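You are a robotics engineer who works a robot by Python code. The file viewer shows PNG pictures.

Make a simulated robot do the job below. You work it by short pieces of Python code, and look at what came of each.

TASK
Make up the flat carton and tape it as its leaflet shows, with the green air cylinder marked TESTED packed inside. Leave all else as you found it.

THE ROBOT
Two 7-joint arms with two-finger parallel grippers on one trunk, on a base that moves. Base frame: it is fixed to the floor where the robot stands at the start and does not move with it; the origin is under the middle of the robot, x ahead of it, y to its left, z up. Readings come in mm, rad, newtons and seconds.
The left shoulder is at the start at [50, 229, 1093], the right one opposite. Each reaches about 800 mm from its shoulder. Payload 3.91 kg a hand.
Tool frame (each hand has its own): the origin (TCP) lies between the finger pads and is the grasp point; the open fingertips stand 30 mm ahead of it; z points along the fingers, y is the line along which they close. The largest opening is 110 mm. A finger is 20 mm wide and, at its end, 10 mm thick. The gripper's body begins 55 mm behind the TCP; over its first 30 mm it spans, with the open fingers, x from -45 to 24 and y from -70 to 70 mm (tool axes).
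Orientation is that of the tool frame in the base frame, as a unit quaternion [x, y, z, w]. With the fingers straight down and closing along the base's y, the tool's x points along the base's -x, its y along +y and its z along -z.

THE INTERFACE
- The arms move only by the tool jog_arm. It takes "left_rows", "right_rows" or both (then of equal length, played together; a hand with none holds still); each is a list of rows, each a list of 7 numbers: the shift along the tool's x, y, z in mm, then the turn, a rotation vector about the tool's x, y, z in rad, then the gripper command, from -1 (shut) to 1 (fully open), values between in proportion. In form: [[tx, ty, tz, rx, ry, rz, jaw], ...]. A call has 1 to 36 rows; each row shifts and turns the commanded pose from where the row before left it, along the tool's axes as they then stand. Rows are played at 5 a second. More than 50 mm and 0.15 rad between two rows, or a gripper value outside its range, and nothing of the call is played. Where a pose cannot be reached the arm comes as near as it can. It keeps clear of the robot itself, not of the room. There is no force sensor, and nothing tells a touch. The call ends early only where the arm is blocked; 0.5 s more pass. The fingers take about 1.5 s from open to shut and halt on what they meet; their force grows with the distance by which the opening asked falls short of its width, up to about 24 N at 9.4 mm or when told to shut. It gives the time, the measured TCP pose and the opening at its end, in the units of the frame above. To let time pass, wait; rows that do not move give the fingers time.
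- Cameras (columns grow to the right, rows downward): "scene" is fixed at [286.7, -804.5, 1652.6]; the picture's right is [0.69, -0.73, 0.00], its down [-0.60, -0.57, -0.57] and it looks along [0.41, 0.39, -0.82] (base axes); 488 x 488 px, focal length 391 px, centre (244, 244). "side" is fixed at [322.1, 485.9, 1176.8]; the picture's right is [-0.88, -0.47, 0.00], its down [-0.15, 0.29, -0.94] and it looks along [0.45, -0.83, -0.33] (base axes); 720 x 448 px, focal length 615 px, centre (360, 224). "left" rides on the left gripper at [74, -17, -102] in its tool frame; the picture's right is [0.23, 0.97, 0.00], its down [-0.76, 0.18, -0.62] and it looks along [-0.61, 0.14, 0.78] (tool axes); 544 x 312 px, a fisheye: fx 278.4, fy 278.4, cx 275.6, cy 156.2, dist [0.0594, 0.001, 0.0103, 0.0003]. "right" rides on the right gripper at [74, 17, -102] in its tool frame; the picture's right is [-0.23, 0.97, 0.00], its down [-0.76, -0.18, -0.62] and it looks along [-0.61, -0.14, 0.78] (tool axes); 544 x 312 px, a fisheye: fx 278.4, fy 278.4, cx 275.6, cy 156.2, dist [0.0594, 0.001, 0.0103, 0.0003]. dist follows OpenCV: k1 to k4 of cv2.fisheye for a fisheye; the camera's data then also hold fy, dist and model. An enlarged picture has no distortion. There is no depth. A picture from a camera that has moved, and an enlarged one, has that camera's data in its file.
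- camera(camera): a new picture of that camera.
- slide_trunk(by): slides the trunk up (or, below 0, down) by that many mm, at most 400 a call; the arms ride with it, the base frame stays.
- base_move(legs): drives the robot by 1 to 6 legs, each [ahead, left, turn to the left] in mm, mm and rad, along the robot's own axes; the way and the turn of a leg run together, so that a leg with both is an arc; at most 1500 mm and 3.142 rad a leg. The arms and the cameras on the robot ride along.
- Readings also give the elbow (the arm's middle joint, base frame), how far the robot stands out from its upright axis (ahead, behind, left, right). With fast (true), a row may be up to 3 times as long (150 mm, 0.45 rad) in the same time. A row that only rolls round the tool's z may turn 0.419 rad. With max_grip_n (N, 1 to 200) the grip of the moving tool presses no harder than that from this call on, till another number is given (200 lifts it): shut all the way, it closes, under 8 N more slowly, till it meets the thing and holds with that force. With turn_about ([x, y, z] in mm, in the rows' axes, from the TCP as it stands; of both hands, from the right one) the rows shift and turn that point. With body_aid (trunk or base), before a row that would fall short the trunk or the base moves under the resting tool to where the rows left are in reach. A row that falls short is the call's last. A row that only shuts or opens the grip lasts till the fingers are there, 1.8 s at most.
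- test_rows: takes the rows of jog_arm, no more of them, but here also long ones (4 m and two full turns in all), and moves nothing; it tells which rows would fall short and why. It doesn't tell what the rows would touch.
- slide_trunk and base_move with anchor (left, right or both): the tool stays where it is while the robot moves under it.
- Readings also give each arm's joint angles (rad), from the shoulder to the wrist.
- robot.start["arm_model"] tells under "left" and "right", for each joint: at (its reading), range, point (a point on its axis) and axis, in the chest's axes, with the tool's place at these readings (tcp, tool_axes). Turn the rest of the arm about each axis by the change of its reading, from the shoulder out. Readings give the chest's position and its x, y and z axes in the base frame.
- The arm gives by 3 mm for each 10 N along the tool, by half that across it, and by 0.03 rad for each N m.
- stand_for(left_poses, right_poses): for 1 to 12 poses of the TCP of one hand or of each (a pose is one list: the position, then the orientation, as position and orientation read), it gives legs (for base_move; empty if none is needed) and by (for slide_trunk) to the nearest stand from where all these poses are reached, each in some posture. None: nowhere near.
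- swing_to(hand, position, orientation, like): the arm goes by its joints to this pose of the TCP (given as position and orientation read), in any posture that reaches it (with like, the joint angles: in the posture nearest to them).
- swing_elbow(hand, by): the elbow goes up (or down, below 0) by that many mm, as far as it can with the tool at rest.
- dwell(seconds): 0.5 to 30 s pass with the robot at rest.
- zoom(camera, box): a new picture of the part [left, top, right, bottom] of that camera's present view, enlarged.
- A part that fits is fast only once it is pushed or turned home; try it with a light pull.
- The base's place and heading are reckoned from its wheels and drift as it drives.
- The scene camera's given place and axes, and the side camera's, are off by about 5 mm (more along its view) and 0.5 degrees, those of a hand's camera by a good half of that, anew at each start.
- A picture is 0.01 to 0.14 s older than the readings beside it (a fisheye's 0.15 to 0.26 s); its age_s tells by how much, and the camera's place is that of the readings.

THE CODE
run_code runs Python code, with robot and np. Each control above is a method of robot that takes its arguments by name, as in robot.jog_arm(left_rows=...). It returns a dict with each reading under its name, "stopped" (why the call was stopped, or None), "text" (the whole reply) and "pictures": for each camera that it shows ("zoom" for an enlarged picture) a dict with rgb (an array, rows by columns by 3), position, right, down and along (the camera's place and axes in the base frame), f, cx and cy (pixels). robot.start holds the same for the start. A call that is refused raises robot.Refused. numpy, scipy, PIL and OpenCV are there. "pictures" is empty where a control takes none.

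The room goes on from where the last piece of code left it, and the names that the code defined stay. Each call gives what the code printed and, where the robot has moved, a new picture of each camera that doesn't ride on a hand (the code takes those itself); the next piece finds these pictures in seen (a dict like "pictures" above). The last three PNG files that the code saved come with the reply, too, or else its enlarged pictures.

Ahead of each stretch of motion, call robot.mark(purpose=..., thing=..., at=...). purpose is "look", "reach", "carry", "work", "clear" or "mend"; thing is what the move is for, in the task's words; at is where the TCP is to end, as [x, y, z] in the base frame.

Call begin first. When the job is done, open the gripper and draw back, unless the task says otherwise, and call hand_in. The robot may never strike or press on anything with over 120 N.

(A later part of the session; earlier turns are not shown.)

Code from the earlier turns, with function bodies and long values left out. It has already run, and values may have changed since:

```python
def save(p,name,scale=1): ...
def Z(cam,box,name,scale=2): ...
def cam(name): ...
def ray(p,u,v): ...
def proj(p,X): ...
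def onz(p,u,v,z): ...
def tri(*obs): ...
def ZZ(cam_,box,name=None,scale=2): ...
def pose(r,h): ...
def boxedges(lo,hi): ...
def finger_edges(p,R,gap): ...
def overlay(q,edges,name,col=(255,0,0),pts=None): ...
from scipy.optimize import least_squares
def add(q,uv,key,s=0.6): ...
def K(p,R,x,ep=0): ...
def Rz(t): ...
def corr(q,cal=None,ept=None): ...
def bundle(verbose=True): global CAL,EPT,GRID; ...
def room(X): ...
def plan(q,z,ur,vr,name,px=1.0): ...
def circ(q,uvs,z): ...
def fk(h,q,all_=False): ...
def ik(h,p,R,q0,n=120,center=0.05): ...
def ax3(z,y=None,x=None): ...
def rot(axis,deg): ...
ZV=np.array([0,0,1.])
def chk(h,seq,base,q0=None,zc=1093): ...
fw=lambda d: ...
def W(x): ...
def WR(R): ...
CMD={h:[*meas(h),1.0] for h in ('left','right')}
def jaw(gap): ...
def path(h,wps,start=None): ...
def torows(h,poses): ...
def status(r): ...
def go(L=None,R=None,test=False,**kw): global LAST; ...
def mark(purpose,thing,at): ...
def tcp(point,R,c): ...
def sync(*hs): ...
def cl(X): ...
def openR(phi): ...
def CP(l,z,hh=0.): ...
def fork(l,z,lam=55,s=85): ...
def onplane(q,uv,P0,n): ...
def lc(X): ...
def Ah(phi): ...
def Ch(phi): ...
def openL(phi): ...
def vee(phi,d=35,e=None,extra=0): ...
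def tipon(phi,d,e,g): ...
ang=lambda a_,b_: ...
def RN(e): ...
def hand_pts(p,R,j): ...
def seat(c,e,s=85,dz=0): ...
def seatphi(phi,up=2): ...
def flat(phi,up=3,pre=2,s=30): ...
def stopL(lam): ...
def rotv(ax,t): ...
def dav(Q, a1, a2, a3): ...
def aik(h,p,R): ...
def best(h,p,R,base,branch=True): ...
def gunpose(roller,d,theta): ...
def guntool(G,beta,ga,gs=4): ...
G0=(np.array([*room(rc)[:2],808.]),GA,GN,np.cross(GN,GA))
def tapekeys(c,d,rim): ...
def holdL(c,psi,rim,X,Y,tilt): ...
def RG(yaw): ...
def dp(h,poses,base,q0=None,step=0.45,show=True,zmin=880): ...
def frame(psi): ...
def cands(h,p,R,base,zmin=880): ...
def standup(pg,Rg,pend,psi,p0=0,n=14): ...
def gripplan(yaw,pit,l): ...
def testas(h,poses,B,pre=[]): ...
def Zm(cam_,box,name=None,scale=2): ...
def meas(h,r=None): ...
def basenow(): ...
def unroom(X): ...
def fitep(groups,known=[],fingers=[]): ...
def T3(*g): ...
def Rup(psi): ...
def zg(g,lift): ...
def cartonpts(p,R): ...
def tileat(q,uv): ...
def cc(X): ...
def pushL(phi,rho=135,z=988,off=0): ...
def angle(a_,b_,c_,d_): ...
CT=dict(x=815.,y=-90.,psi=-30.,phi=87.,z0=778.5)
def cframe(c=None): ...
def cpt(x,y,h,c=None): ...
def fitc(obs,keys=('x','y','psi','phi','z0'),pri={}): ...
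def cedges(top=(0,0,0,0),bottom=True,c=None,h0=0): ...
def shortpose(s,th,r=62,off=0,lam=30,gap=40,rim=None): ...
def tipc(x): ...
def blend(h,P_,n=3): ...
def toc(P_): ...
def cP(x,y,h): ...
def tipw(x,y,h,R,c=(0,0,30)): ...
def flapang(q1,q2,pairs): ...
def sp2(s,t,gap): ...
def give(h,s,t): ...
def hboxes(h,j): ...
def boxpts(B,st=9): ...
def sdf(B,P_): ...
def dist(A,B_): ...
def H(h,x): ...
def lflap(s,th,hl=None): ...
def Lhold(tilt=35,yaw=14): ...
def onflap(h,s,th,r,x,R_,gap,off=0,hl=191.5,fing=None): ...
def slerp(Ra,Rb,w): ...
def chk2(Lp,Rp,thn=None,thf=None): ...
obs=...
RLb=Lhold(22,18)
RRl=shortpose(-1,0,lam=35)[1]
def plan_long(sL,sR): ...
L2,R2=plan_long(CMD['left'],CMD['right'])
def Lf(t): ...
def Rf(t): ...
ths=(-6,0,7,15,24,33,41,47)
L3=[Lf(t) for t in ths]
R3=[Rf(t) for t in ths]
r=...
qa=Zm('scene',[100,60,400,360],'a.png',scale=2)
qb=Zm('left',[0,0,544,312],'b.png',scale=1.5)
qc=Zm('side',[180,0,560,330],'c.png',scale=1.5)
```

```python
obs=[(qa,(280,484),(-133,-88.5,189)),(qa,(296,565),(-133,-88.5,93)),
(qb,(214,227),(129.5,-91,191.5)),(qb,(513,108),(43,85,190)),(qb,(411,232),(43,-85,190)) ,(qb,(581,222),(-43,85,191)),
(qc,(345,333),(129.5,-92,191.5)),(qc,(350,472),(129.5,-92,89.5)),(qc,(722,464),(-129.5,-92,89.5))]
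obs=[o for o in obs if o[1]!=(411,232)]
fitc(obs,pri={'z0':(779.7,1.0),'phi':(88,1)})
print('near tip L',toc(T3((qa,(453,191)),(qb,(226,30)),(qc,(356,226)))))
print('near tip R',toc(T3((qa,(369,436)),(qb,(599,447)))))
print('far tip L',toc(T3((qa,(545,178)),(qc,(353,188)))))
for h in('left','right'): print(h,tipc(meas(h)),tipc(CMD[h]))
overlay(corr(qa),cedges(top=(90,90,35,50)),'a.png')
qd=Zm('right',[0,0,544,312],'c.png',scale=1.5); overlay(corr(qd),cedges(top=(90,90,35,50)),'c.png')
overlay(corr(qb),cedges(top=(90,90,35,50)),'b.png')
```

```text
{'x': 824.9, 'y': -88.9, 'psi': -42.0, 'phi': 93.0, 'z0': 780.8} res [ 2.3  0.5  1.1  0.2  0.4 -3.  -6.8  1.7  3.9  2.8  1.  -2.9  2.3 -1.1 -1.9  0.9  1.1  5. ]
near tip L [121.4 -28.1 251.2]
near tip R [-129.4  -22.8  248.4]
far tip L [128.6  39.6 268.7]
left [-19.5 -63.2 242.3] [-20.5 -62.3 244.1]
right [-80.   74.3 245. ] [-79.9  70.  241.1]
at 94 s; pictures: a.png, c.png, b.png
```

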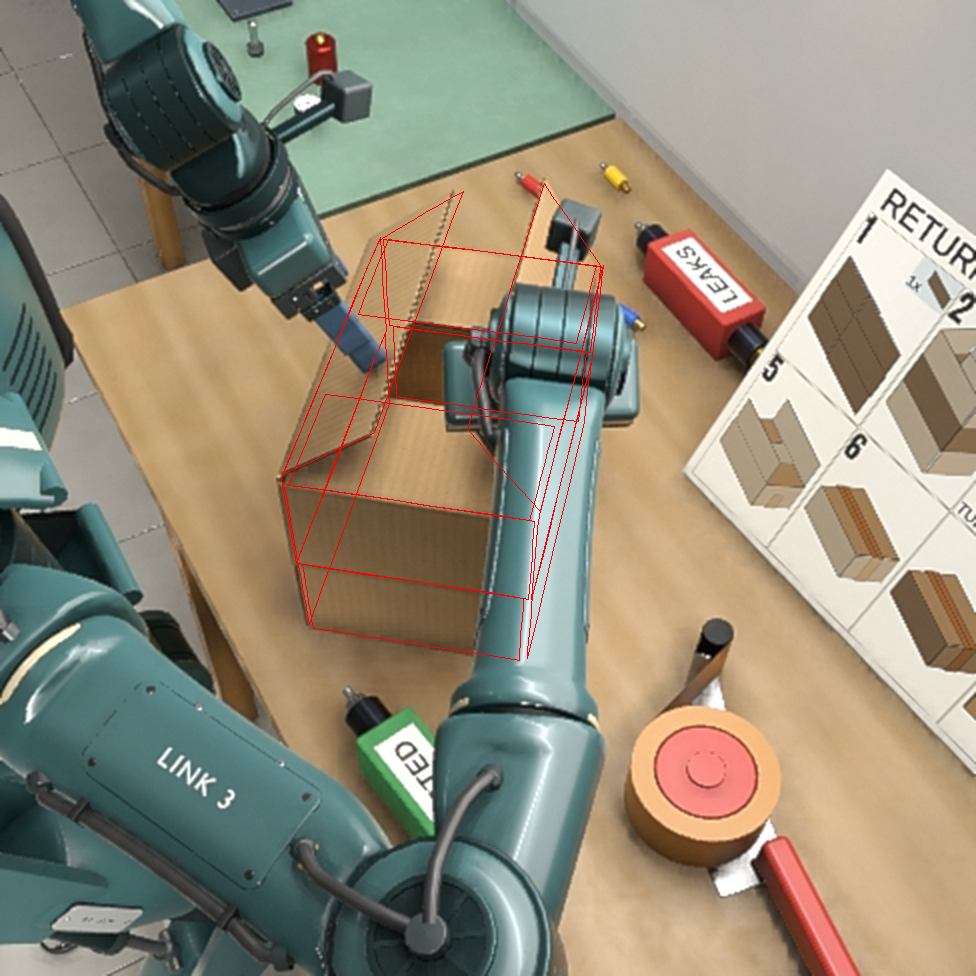

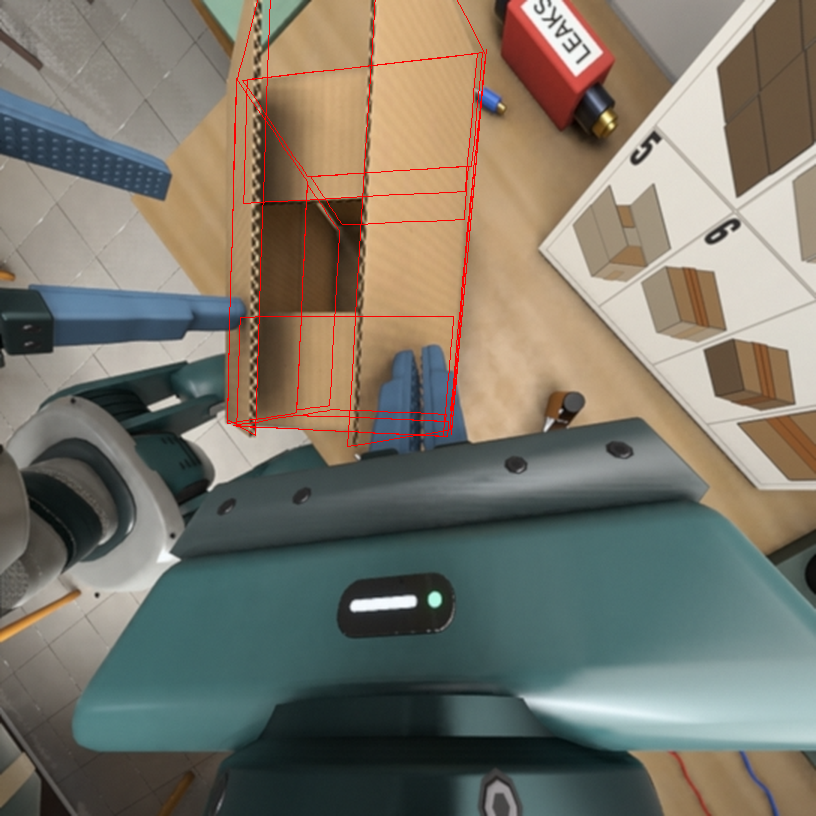

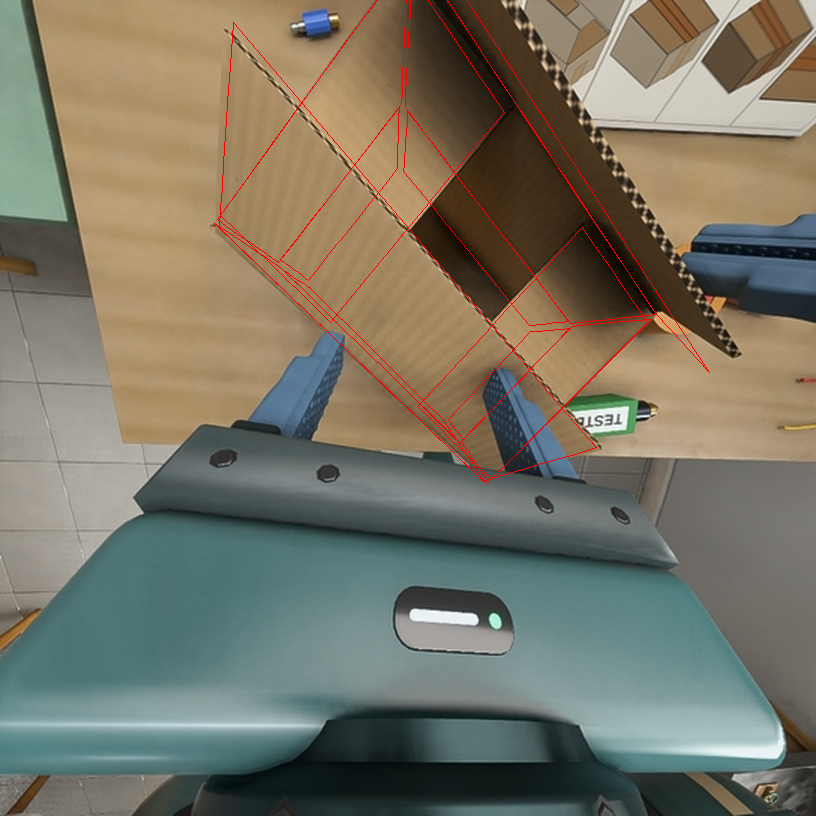

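```python
def interp_keys(keys,n=4):
    out=[keys[0]]
    for a_,b_ in zip(keys[:-1],keys[1:]):
        for w in np.linspace(0,1,n+1)[1:]: out.append((a_[0]*(1-w)+b_[0]*w,slerp(a_[1],b_[1],w)))
    return out
BASE=basenow(); print(BASE)
for psi in(-27,-35,-42,-48):
    for zc in(1140,1200):
        Xh,Yh=frame(psi); keys=[guntool(G,45,-205,9) for G in tapekeys((CT['x'],CT['y']),-Xh,973)]
        print(psi,zc,round(dp('right',interp_keys(keys),(*BASE[:3],zc),show=False),2),end=' | ')
    print()
Xh,Yh=frame(-42); keys=[guntool(G,45,-205,9) for G in tapekeys((CT['x'],CT['y']),-Xh,973)]
dp('right',interp_keys(keys),BASE)
```

```text
(np.float64(409.5633749498608), np.float64(-28.124016866108185), np.float64(0.3434192040033687), np.float64(1140.5))
-27 1140 0.15 | -27 1200 0.09 | 
-35 1140 0.24 | -35 1200 0.36 | 
-42 1140 0.16 | -42 1200 0.28 | 
-48 1140 0.13 | -48 1200 0.13 | 
margin 0.16
  0 [1.89, 0.04, -1.89, 0.67, -0.33, 1.67, 1.33] elbow [ 757. -247. 1232.] 0.32
  2 [1.97, 0.08, -1.93, 0.73, -0.26, 1.65, 1.33] elbow [ 750. -260. 1255.] 0.35
  5 [2.0, 0.3, -1.75, 1.03, -0.39, 1.57, 1.43] elbow [ 737. -328. 1263.] 0.43
  8 [1.56, 0.61, -0.97, 1.54, -0.84, 1.69, 1.8] elbow [ 726. -419. 1149.] 0.32
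  11 [0.57, 0.85, 0.23, 2.16, -0.78, 1.82, 1.68] elbow [ 588. -492.  982.] 0.19
  14 [-0.32, 1.04, 0.84, 2.23, -0.6, 1.71, 1.11] elbow [ 429. -532.  999.] 0.29
  17 [-0.32, 1.13, 0.73, 2.23, -0.66, 1.67, 1.14] elbow [ 439. -543. 1021.] 0.28
  20 [-0.31, 1.88, 0.52, 2.11, -0.36, 1.4, 1.15] elbow [ 510. -549. 1234.] 0.41
at 94 s; pictures: none, as the robot has not moved
```

```python
def tapetest(psi,c,rim,beta=45,ga=-205,keys=None,pre=None,B=None):
    Xh,Yh=frame(psi); GK=keys or tapekeys(c,-Xh,rim)
    K_=[guntool(G,beta,ga,9) for G in GK]
    pg,Rg=guntool(G0,beta,ga,9)
    P_=[(CMD['right'][0]+[0,-60,60],CMD['right'][1],0),(pg-80*Rg[:,2]+[0,0,40],Rg,0),(pg,Rg,0),(pg+[0,0,150],Rg,0)]
    mid=((pg+K_[0][0])/2*[1,1,0]+[0,0,rim+260],slerp(Rg,K_[0][1],.6),0)
    P_+=[mid,(K_[0][0]+40*Xh+[0,0,90],K_[0][1],0)]+[(p,R_,0) for p,R_ in K_]
    if B is None: print(robot.test_rows(right_rows=torows('right',P_))['text'])
    else: testas('right',P_[1:],B,pre=P_[:1])
tapetest(-42,(CT['x'],CT['y']),973)
tapetest(-35,(CT['x'],CT['y']),973)
```

```text
right hand would fall short: row 6, 7 (row 6: joint 6 at its end (1 is at the shoulder); short by 85.0 mm and 0.262 rad; another posture of the arm reaches the last pose; with body_aid the robot looks for a place from which the rows are in reach)
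right hand would fall short: row 6, 7 (row 6: joint 6 at its end (1 is at the shoulder); short by 97.0 mm and 0.297 rad; another posture of the arm reaches the last pose; with body_aid the robot looks for a place from which the rows are in reach)
at 94 s; pictures: scene, side
```

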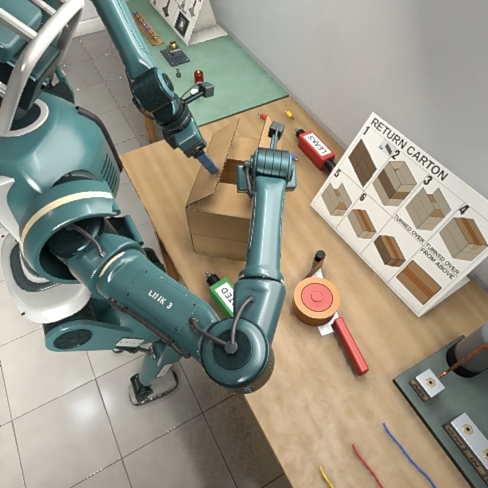

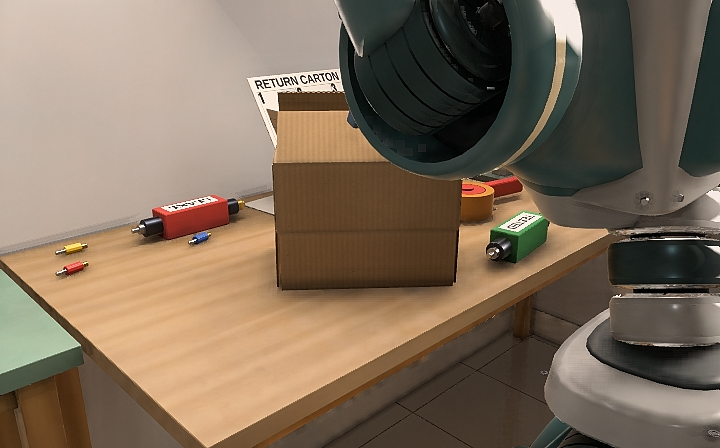

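```python
am=robot.start['arm_model']['right']
print({k:(v if k!='joints' else None) for k,v in am.items()} if isinstance(am,dict) else am)
for zc in(1180,1220,1270):
    print(zc); tapetest(-42,(CT['x'],CT['y']),973,B=(*BASE[:3],zc))
```

```text
{'at': [0.83008, 1.47341, -0.3365, 2.18812, -1.32383, 2.00992, -2.41344], 'range': [[-1.15192, 2.96706], [-0.40143, 2.56563], [-2.56563, 2.56563], [0.03491, 2.51327], [-2.86234, 2.86234], [-2.00713, 2.00713], [-3.00197, 3.00197]], 'point': [[50.0, -164.6, 0.0], [50.0, -229.0, 0.0], [56.7, -321.6, -6.1], [89.8, -536.9, -10.8], [166.0, -494.9, 34.4], [303.9, -372.0, 121.1], [303.9, -372.0, 66.1]], 'axis': [[0.0, -1.0, 0.0], [-0.6748, 0.0, -0.738], [0.0718, -0.9953, -0.0656], [-0.4705, -0.0918, 0.8776], [0.6756, 0.6024, 0.4252], [-0.6655, 0.7464, -0.0001], [0.0, -0.0001, -1.0]], 'slides': [False, False, False, False, False, False, False], 'tcp': [303.9, -372.1, -68.9], 'tool_axes': [[-1.0, 0.0001, 0.0], [0.0001, 1.0, -0.0001], [0.0, -0.0001, -1.0]]}
1180
right hand would fall short: row 6 (row 6: joint 6 at its end (1 is at the shoulder); short by 54.0 mm and 0.175 rad; another posture of the arm reaches the last pose; with body_aid the robot looks for a place from which the rows are in reach)
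1220
right hand would fall short: row 6 (row 6: the arm is stretched; short by 31.0 mm and 0.105 rad; another posture of the arm reaches the last pose; with body_aid the robot looks for a place from which the rows are in reach)
1270
right hand would fall short: row 2, 3, 6 (row 2: the arm is stretched; short by 13.0 mm and 0.017 rad; another posture of the arm reaches the last pose; with body_aid the robot looks for a place from which the rows are in reach)
at 94 s; pictures: scene, side
```

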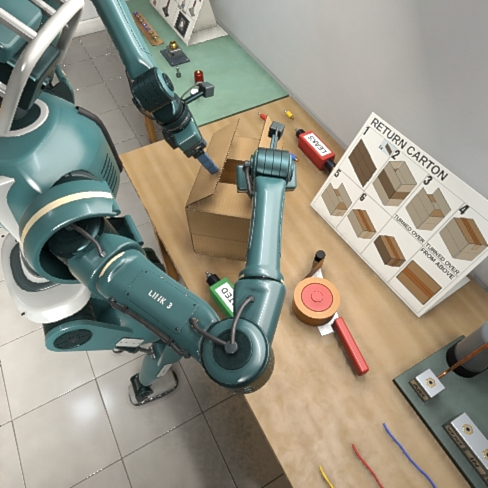

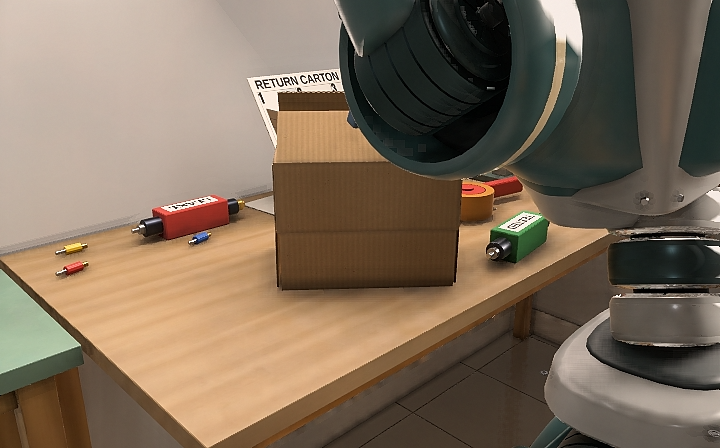

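```python
CT['z0']=780.0; CT['phi']=91.5
RRl=CMD['right'][1]
def Lf(t):
    w=np.clip((t-48)/37,0,1)
    return onflap('left',-1,t,np.interp(t,[48,70,85],[74,72,76]),np.interp(w,[0,1],[-20,-4]),Lhold(np.interp(t,[48,85],[26,32]),np.interp(w,[0,1],[33.6,19])),80)
def Rf(t): return onflap('right',1,t,np.interp(t,[33,60,90],[55,58,50]),np.interp(t,[33,60,90],[-80,-80,-92]),RRl,4)
print(tipc(Lf(48)),tipc(CMD['left']),tipc(Rf(33)),tipc(CMD['right']))
tn=(49,51,55,61,68,75,80,83); tf=(38,46,55,65,74,82,87,89)
L4=[Lf(t) for t in tn]; R4=[Rf(t) for t in tf]
chk2(L4,R4,tn,tf)
```

```text
[-20.  -50.3 257.2] [-20.5 -62.3 244.9] [-80.   71.3 244.4] [-79.9  70.  241.9]
0 [-20. -49. 256.] [-80.  66. 243.] LR 61 Lnear 3 Lfar 48 Rnear 75 Rfar 2
1 [-19. -46. 253.] [-80.  59. 239.] LR 55 Lnear 2 Lfar 37 Rnear 65 Rfar 2
2 [-17. -40. 247.] [-80.  50. 234.] LR 50 Lnear 2 Lfar 26 Rnear 53 Rfar 1
3 [-14. -34. 239.] [-82.  44. 225.] LR 42 Lnear 1 Lfar 18 Rnear 42 Rfar 1
4 [-11. -28. 229.] [-86.  41. 216.] LR 40 Lnear 1 Lfar 16 Rnear 35 Rfar 3
5 [ -8. -22. 220.] [-89.  40. 207.] LR 41 Lnear 1 Lfar 15 Rnear 30 Rfar 2
6 [ -6. -19. 213.] [-91.  40. 202.] LR 42 Lnear 1 Lfar 14 Rnear 29 Rfar 0
7 [ -5. -17. 208.] [-92.  41. 200.] LR 43 Lnear 1 Lfar 12 Rnear 29 Rfar 1
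at 94 s; pictures: none, as the robot has not moved
```

```python
def Lf(t):
    w=np.clip((t-48)/37,0,1)
    return onflap('left',-1,t,np.interp(t,[48,70,85],[57,60,68]),np.interp(w,[0,1],[-20,-4]),Lhold(np.interp(t,[48,85],[26,32]),np.interp(w,[0,1],[33.6,19])),80)
L4=[Lf(t) for t in tn]; R4=[Rf(t) for t in tf]
print(tipc(Lf(48)),[np.round(tipc(x)) for x in L4])
mark('work','carton long flaps',L4[-1][0])
r=robot.slide_trunk(by=60,anchor='both'); LAST=r; status(r); print(r.get('stopped'))
```

```text
[-20.  -63.  245.8] [array([-20., -61., 245.]), array([-19., -59., 243.]), array([-17., -53., 239.]), array([-14., -46., 232.]), array([-11., -40., 224.]), array([ -8., -33., 217.]), array([ -6., -28., 211.]), array([ -5., -25., 207.])]
left at [ 751.9  -61.  1049.6] off [-0.2 -0.4 -2.3] rot [ 0.3  0.1 -0.2] gap 80.1 q [2.515, -0.096, -2.161, 2.136, -1.44, 0.74, 1.89]
right at [ 818.2 -213.3 1049.9] off [ 2.3 -2.7  3.4] rot [ 0.  -0.4 -0.1] gap 4.0 q [1.658, 1.246, -1.644, 2.201, -1.445, 0.953, -0.182]
t 94.9 chest [ 406.8  -26.  1200. ]
None
at 95 s; pictures: scene, side
```

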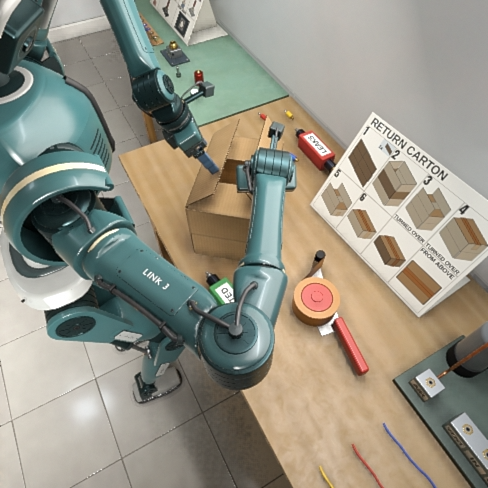

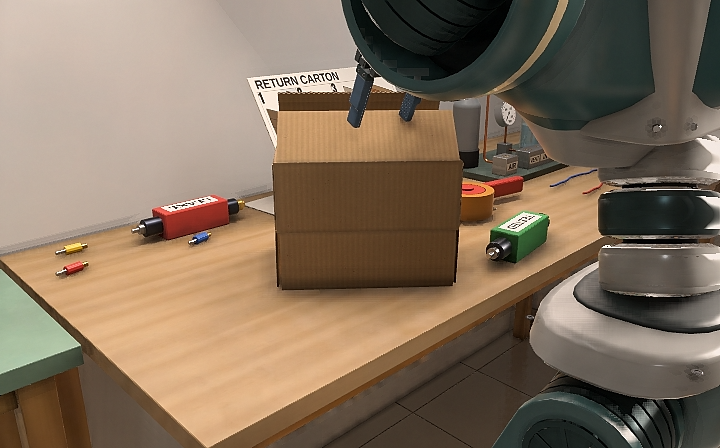

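```python
mark('work','carton long flaps',L4[-1][0])
r=go(L4,R4)
qa=Zm('scene',[130,80,360,310],'a.png',scale=2); overlay(corr(qa),cedges(top=(90,90,89,83)),'a.png')
qb=Zm('left',[0,0,544,312],'b.png',scale=1.5); overlay(corr(qb),cedges(top=(90,90,89,83)),'b.png')
qc=Zm('side',[240,70,500,310],'c.png',scale=2); overlay(corr(qc),cedges(top=(90,90,89,83)),'c.png')
```

```text
left at [ 787.7  -67.7 1012.3] off [-0.6  1.9 -0.6] rot [-0.4  0.2 -0. ] gap 80.8 q [2.363, -0.101, -2.286, 2.119, -1.92, 0.634, 1.991]
right at [ 786.1 -198.8 1009.1] off [-0.   0.7  4.8] rot [ 0.6 -0.5 -0. ] gap 4.5 q [1.562, 1.272, -1.703, 2.313, -1.628, 0.843, -0.077]
t 96.9 chest [ 407.3  -26.4 1199. ]
at 97 s; pictures: scene, side, a.png, b.png, c.png
```

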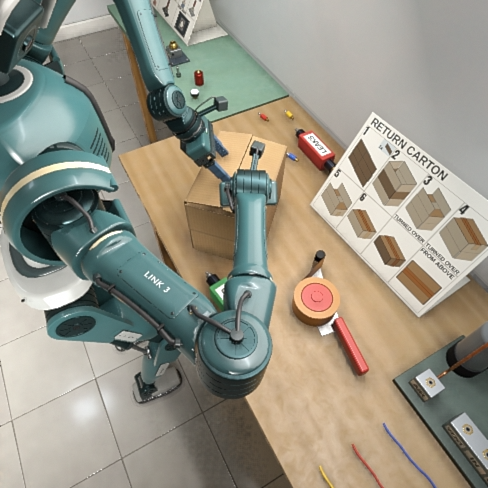

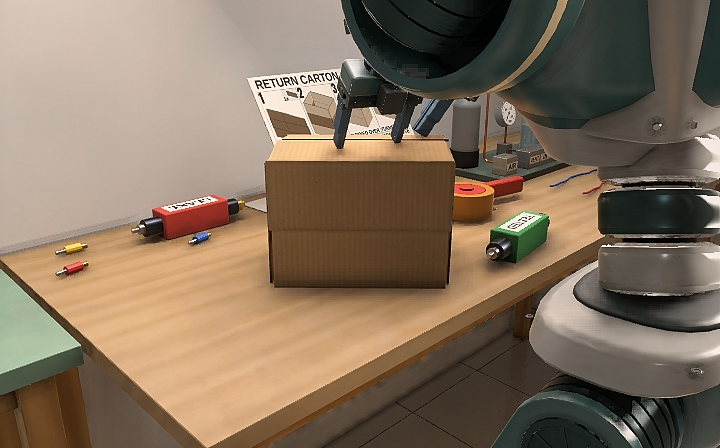

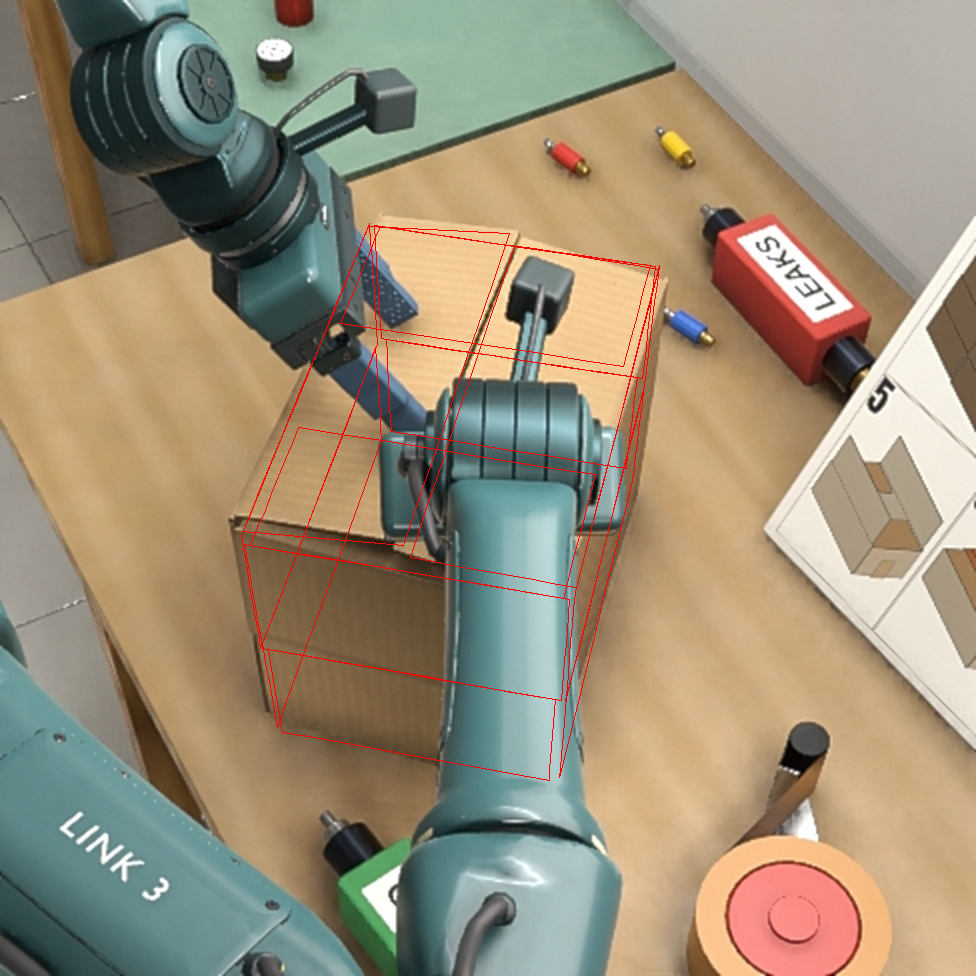

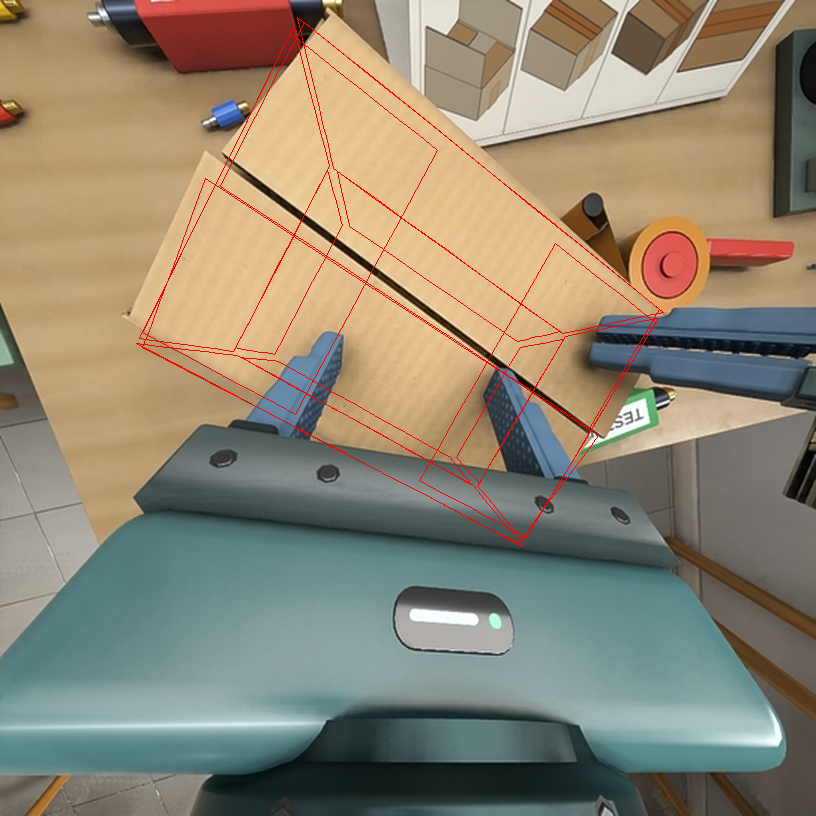

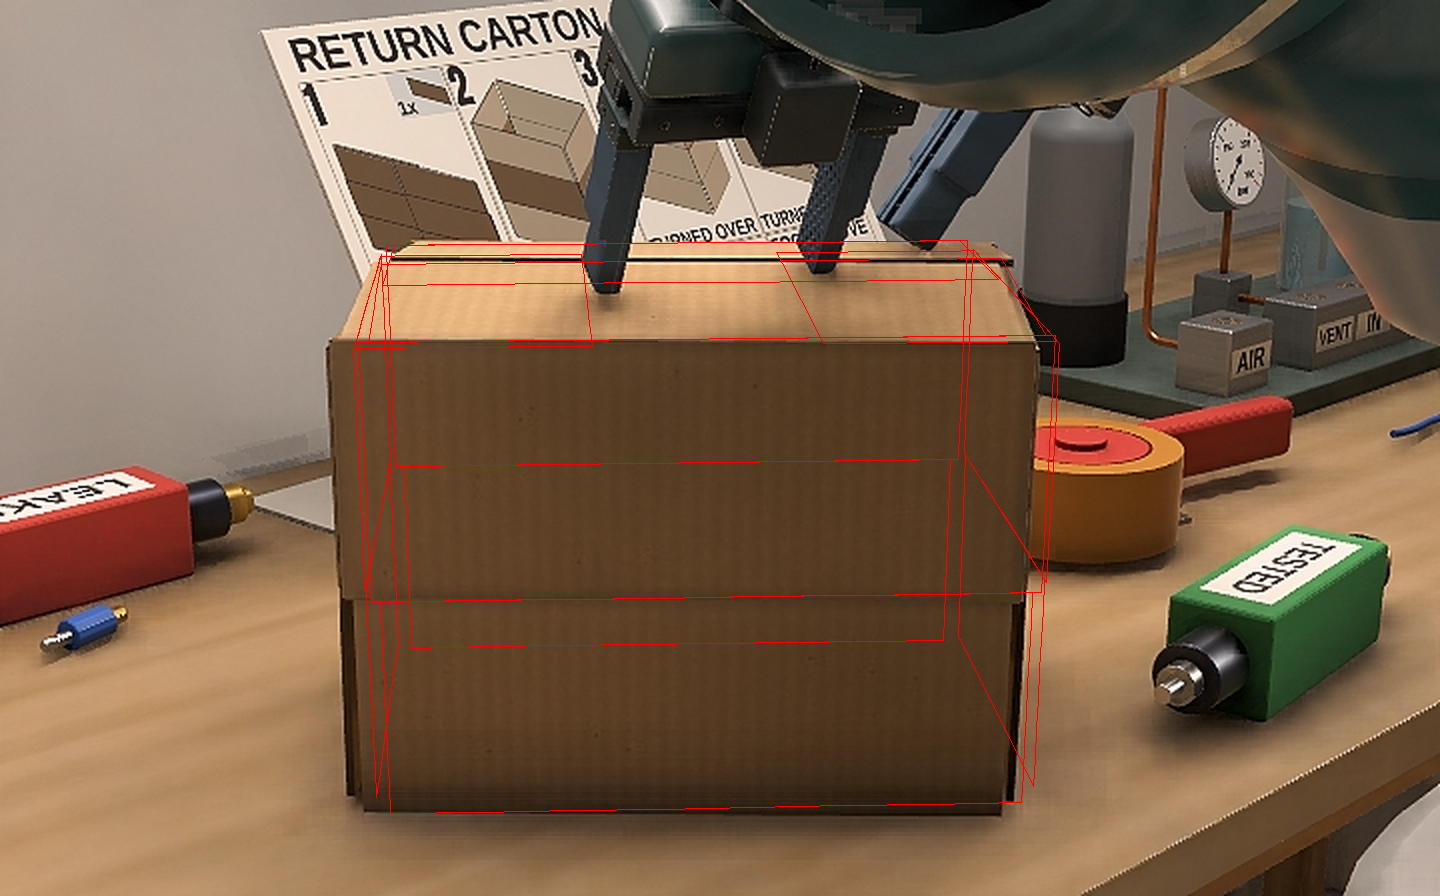

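```python
CT.update(tn=83.,tf=87.,hr=191.5)
def cm(m,c=None):
    """m: (x,y,h) wall point, or ('n'|'f',x,r) point on a long flap's outer face"""
    c=c or CT
    if isinstance(m[0],str):
        s=1 if m[0]=='f' else -1; t=np.radians(c['tf' if s>0 else 'tn']); O,X,Y=cframe(c)
        return cpt(m[1],s*90.75,c['hr'],c)+m[2]*(-s*Y*np.sin(t)+ZV*np.cos(t))+1.5*(s*Y*np.cos(t)+ZV*np.sin(t))
    return cpt(*m,c)
def fitm(obs,keys=('x','y','psi','phi','z0','tn','tf'),pri={}):
    def res(v):
        c=dict(CT); c.update(zip(keys,v)); r=[]
        for q,uv,m in obs: qq=corr(q); X=unroom(cm(m,c)); r+=list((proj(qq,X)[0]-uv)*np.linalg.norm(X-qq['position'])/qq['f'])
        return np.r_[r,[(c[k]-m)/s for k,(m,s) in pri.items()]]
    s=least_squares(res,[CT[k] for k in keys]); CT.update(zip(keys,map(float,s.x))); print({k:round(v,1) for k,v in CT.items()},'res',s.fun)
def medges(bottom=True):
    E=[]; hr=CT['hr']
    def quad(P_):
        for i in range(4): E.append((unroom(cm(P_[i])),unroom(cm(P_[(i+1)%4]))))
    for s in(1,-1):
        quad([(s*133,-88.5,hr-98.5),(s*133,88.5,hr-98.5),(s*133,88.5,hr-2),(s*133,-88.5,hr-2)])
        quad([(-129.5,s*92,hr-102),(129.5,s*92,hr-102),(129.5,s*92,hr),(-129.5,s*92,hr)])
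        k='f' if s>0 else 'n'; quad([(k,-126,0),(k,126,0),(k,126,89.5),(k,-126,89.5)])
        if bottom: quad([(-126,s*92,89.5),(126,s*92,89.5),(126,s*92,0),(-126,s*92,0)])
    return E
obs=[(qb,(207,151),('n',126,89.5)),(qb,(223,153),('f',126,89.5)),(qb,(328,16),('f',126,0)),(qb,(132,314),('n',126,0)),(qb,(603,437),('f',-126,89.5)),
(qc,(331,341),(129.5,-92,191.5)),(qc,(1036,343),(-129.5,-92,191.5)),(qc,(343,599),(129.5,-92,89.5)),(qc,(1024,602),(-129.5,-92,89.5)),
(qc,(1003,262),('n',-126,89.5)),(qc,(391,257),('f',126,89.5)),(qc,(1013,260),('f',-126,89.5)),(qc,(411,241),('f',126,0)),(qc,(995,243),('f',-126,0)),
(qa,(381,215),('n',126,0)),(qa,(519,231),('n',126,89.5)),(qa,(658,266),('f',126,0)),(qa,(236,516),('n',-126,0))]
fitm(obs)
for q,n in((qa,'a'),(qb,'b'),(qc,'c')): overlay(corr(q),medges(),n+'.png')
for h in('left','right'): print(h,tipc(meas(h)),tipc(CMD[h]))
```

```text
{'x': 826.2, 'y': -89.7, 'psi': -45.2, 'phi': 88.7, 'z0': 780.1, 'tn': 82.5, 'tf': 83.1, 'hr': 191.5} res [-0.6  3.4 -1.6  2.   1.5  0.6 -2.3  6.4 -1.8  2.4  1.4 -1.2 -1.4 -1.1  2.  -1.4 -1.9 -1.2 -2.3 -2.6 -1.  -1.1 -2.8 -1.7  2.8 -1.4 -5.8 -1.6  3.
  1.3  2.9 -0.8  7.4  8.6  1.4 -1.1]
left [ -5.9 -28.1 206.6] [ -6.6 -26.4 207.3]
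right [-88.6  43.7 204.6] [-89.5  44.2 199.6]
at 97 s; pictures: a.png, b.png, c.png
```

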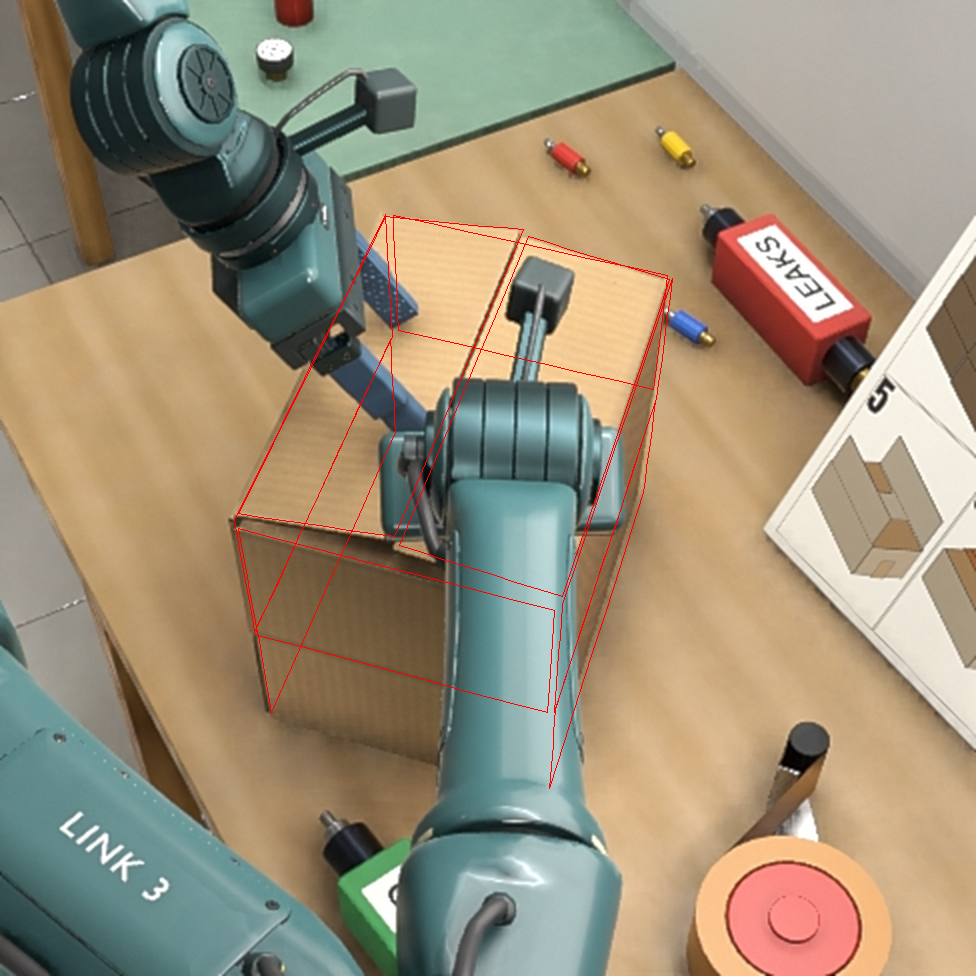

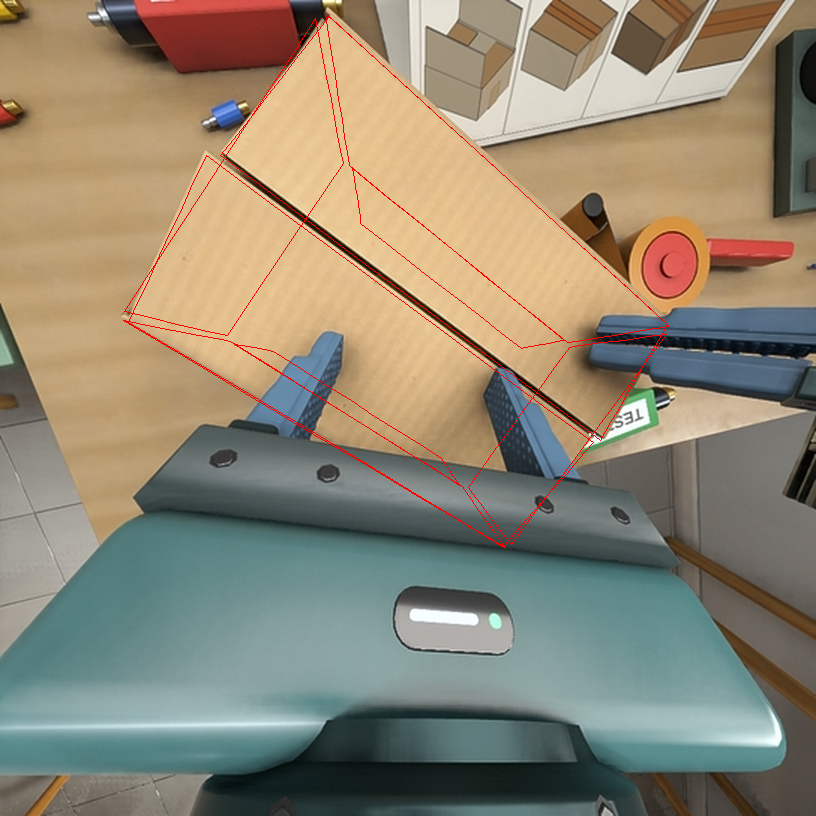

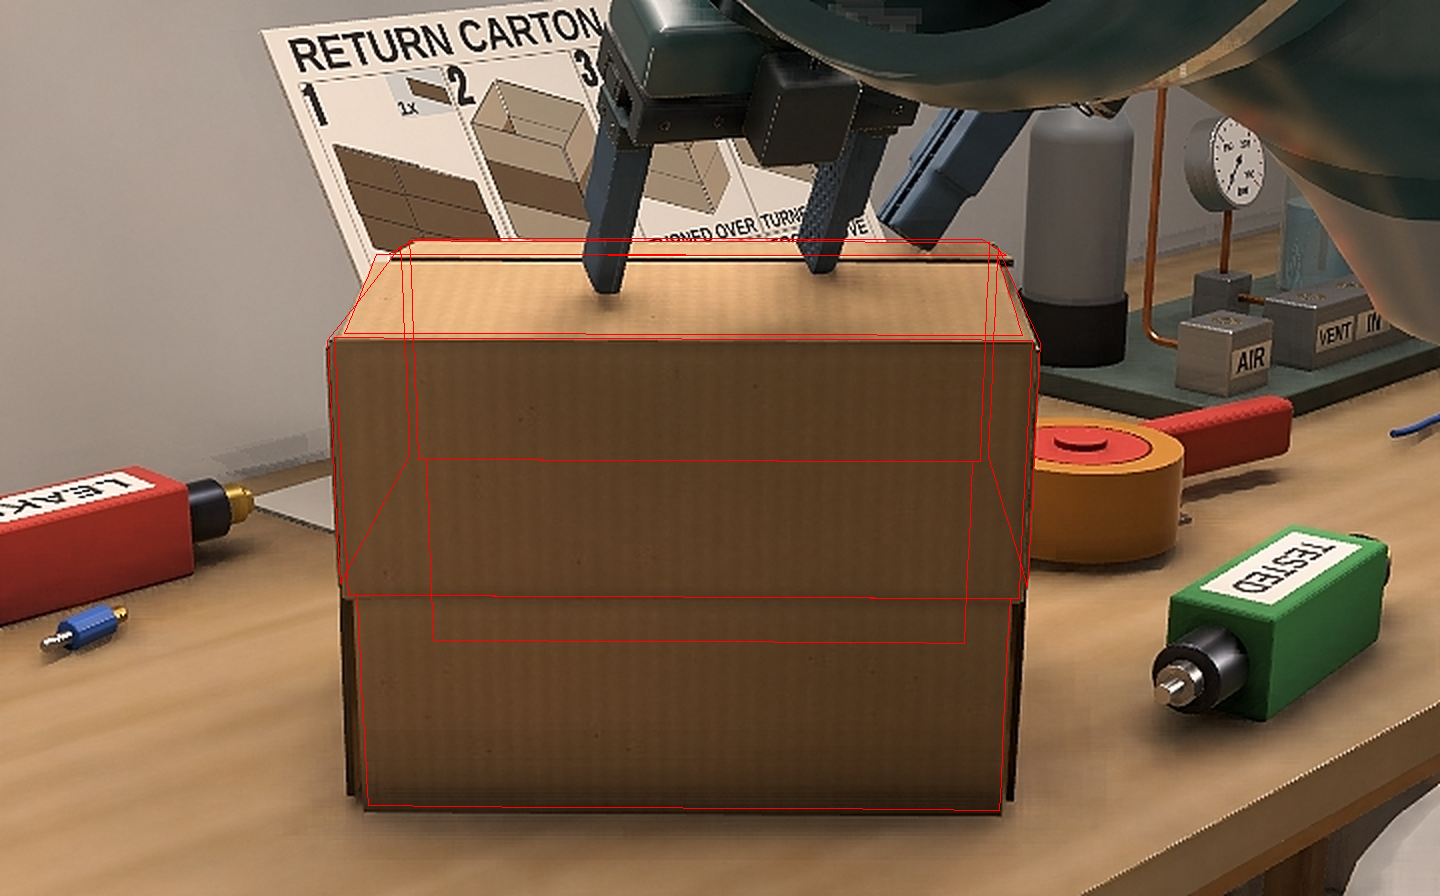

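```python
RLh=CMD['left'][1]; RRl=CMD['right'][1]
L5=path('left',[(tipw(-7,-24,205.5,RLh),None,None,2),(tipw(-9,-8,203.5,RLh),None,None,2),(tipw(-10,7,201.5,RLh),None,None,2),(tipw(-10.5,9,198.3,RLh),None,None,2)])
R5=path('right',[(tipw(-88,44,195,RRl),None,None,2),(tipw(-86,44,194,RRl),None,None,3)])
mark('work','carton long flaps',L5[-1][0])
r=go(L5,R5)
for h in('left','right'): print(h,tipc(meas(h)),tipc(CMD[h]))
qa=Zm('scene',[130,80,360,310],'a.png',scale=2)
qb=Zm('left',[0,0,544,312],'b.png',scale=1.5)
qc=Zm('side',[240,70,500,310],'c.png',scale=2)
CT['tn']=CT['tf']=90
for q,n in((qa,'a'),(qb,'b'),(qc,'c')): overlay(corr(q),medges(),n+'.png')
```

```text
left at [ 810.3  -94.5 1004. ] off [-0.2  3.   0. ] rot [ 0.4 -0.2  0.3] gap 80.5 q [2.218, -0.099, -2.22, 1.972, -1.868, 0.752, 1.838]
right at [ 789.2 -198.2 1003.6] off [ 0.7 -1.2  4.9] rot [ 0.2 -0.5 -0.1] gap 4.6 q [1.55, 1.26, -1.71, 2.302, -1.646, 0.84, -0.072]
t 98.9 chest [ 406.9  -26.4 1198.8]
left [ -8.3   6.6 198.3] [-10.5   9.  198.3]
right [-86.1  45.5 199. ] [-86.  44. 194.]
at 99 s; pictures: scene, side, a.png, b.png, c.png
```

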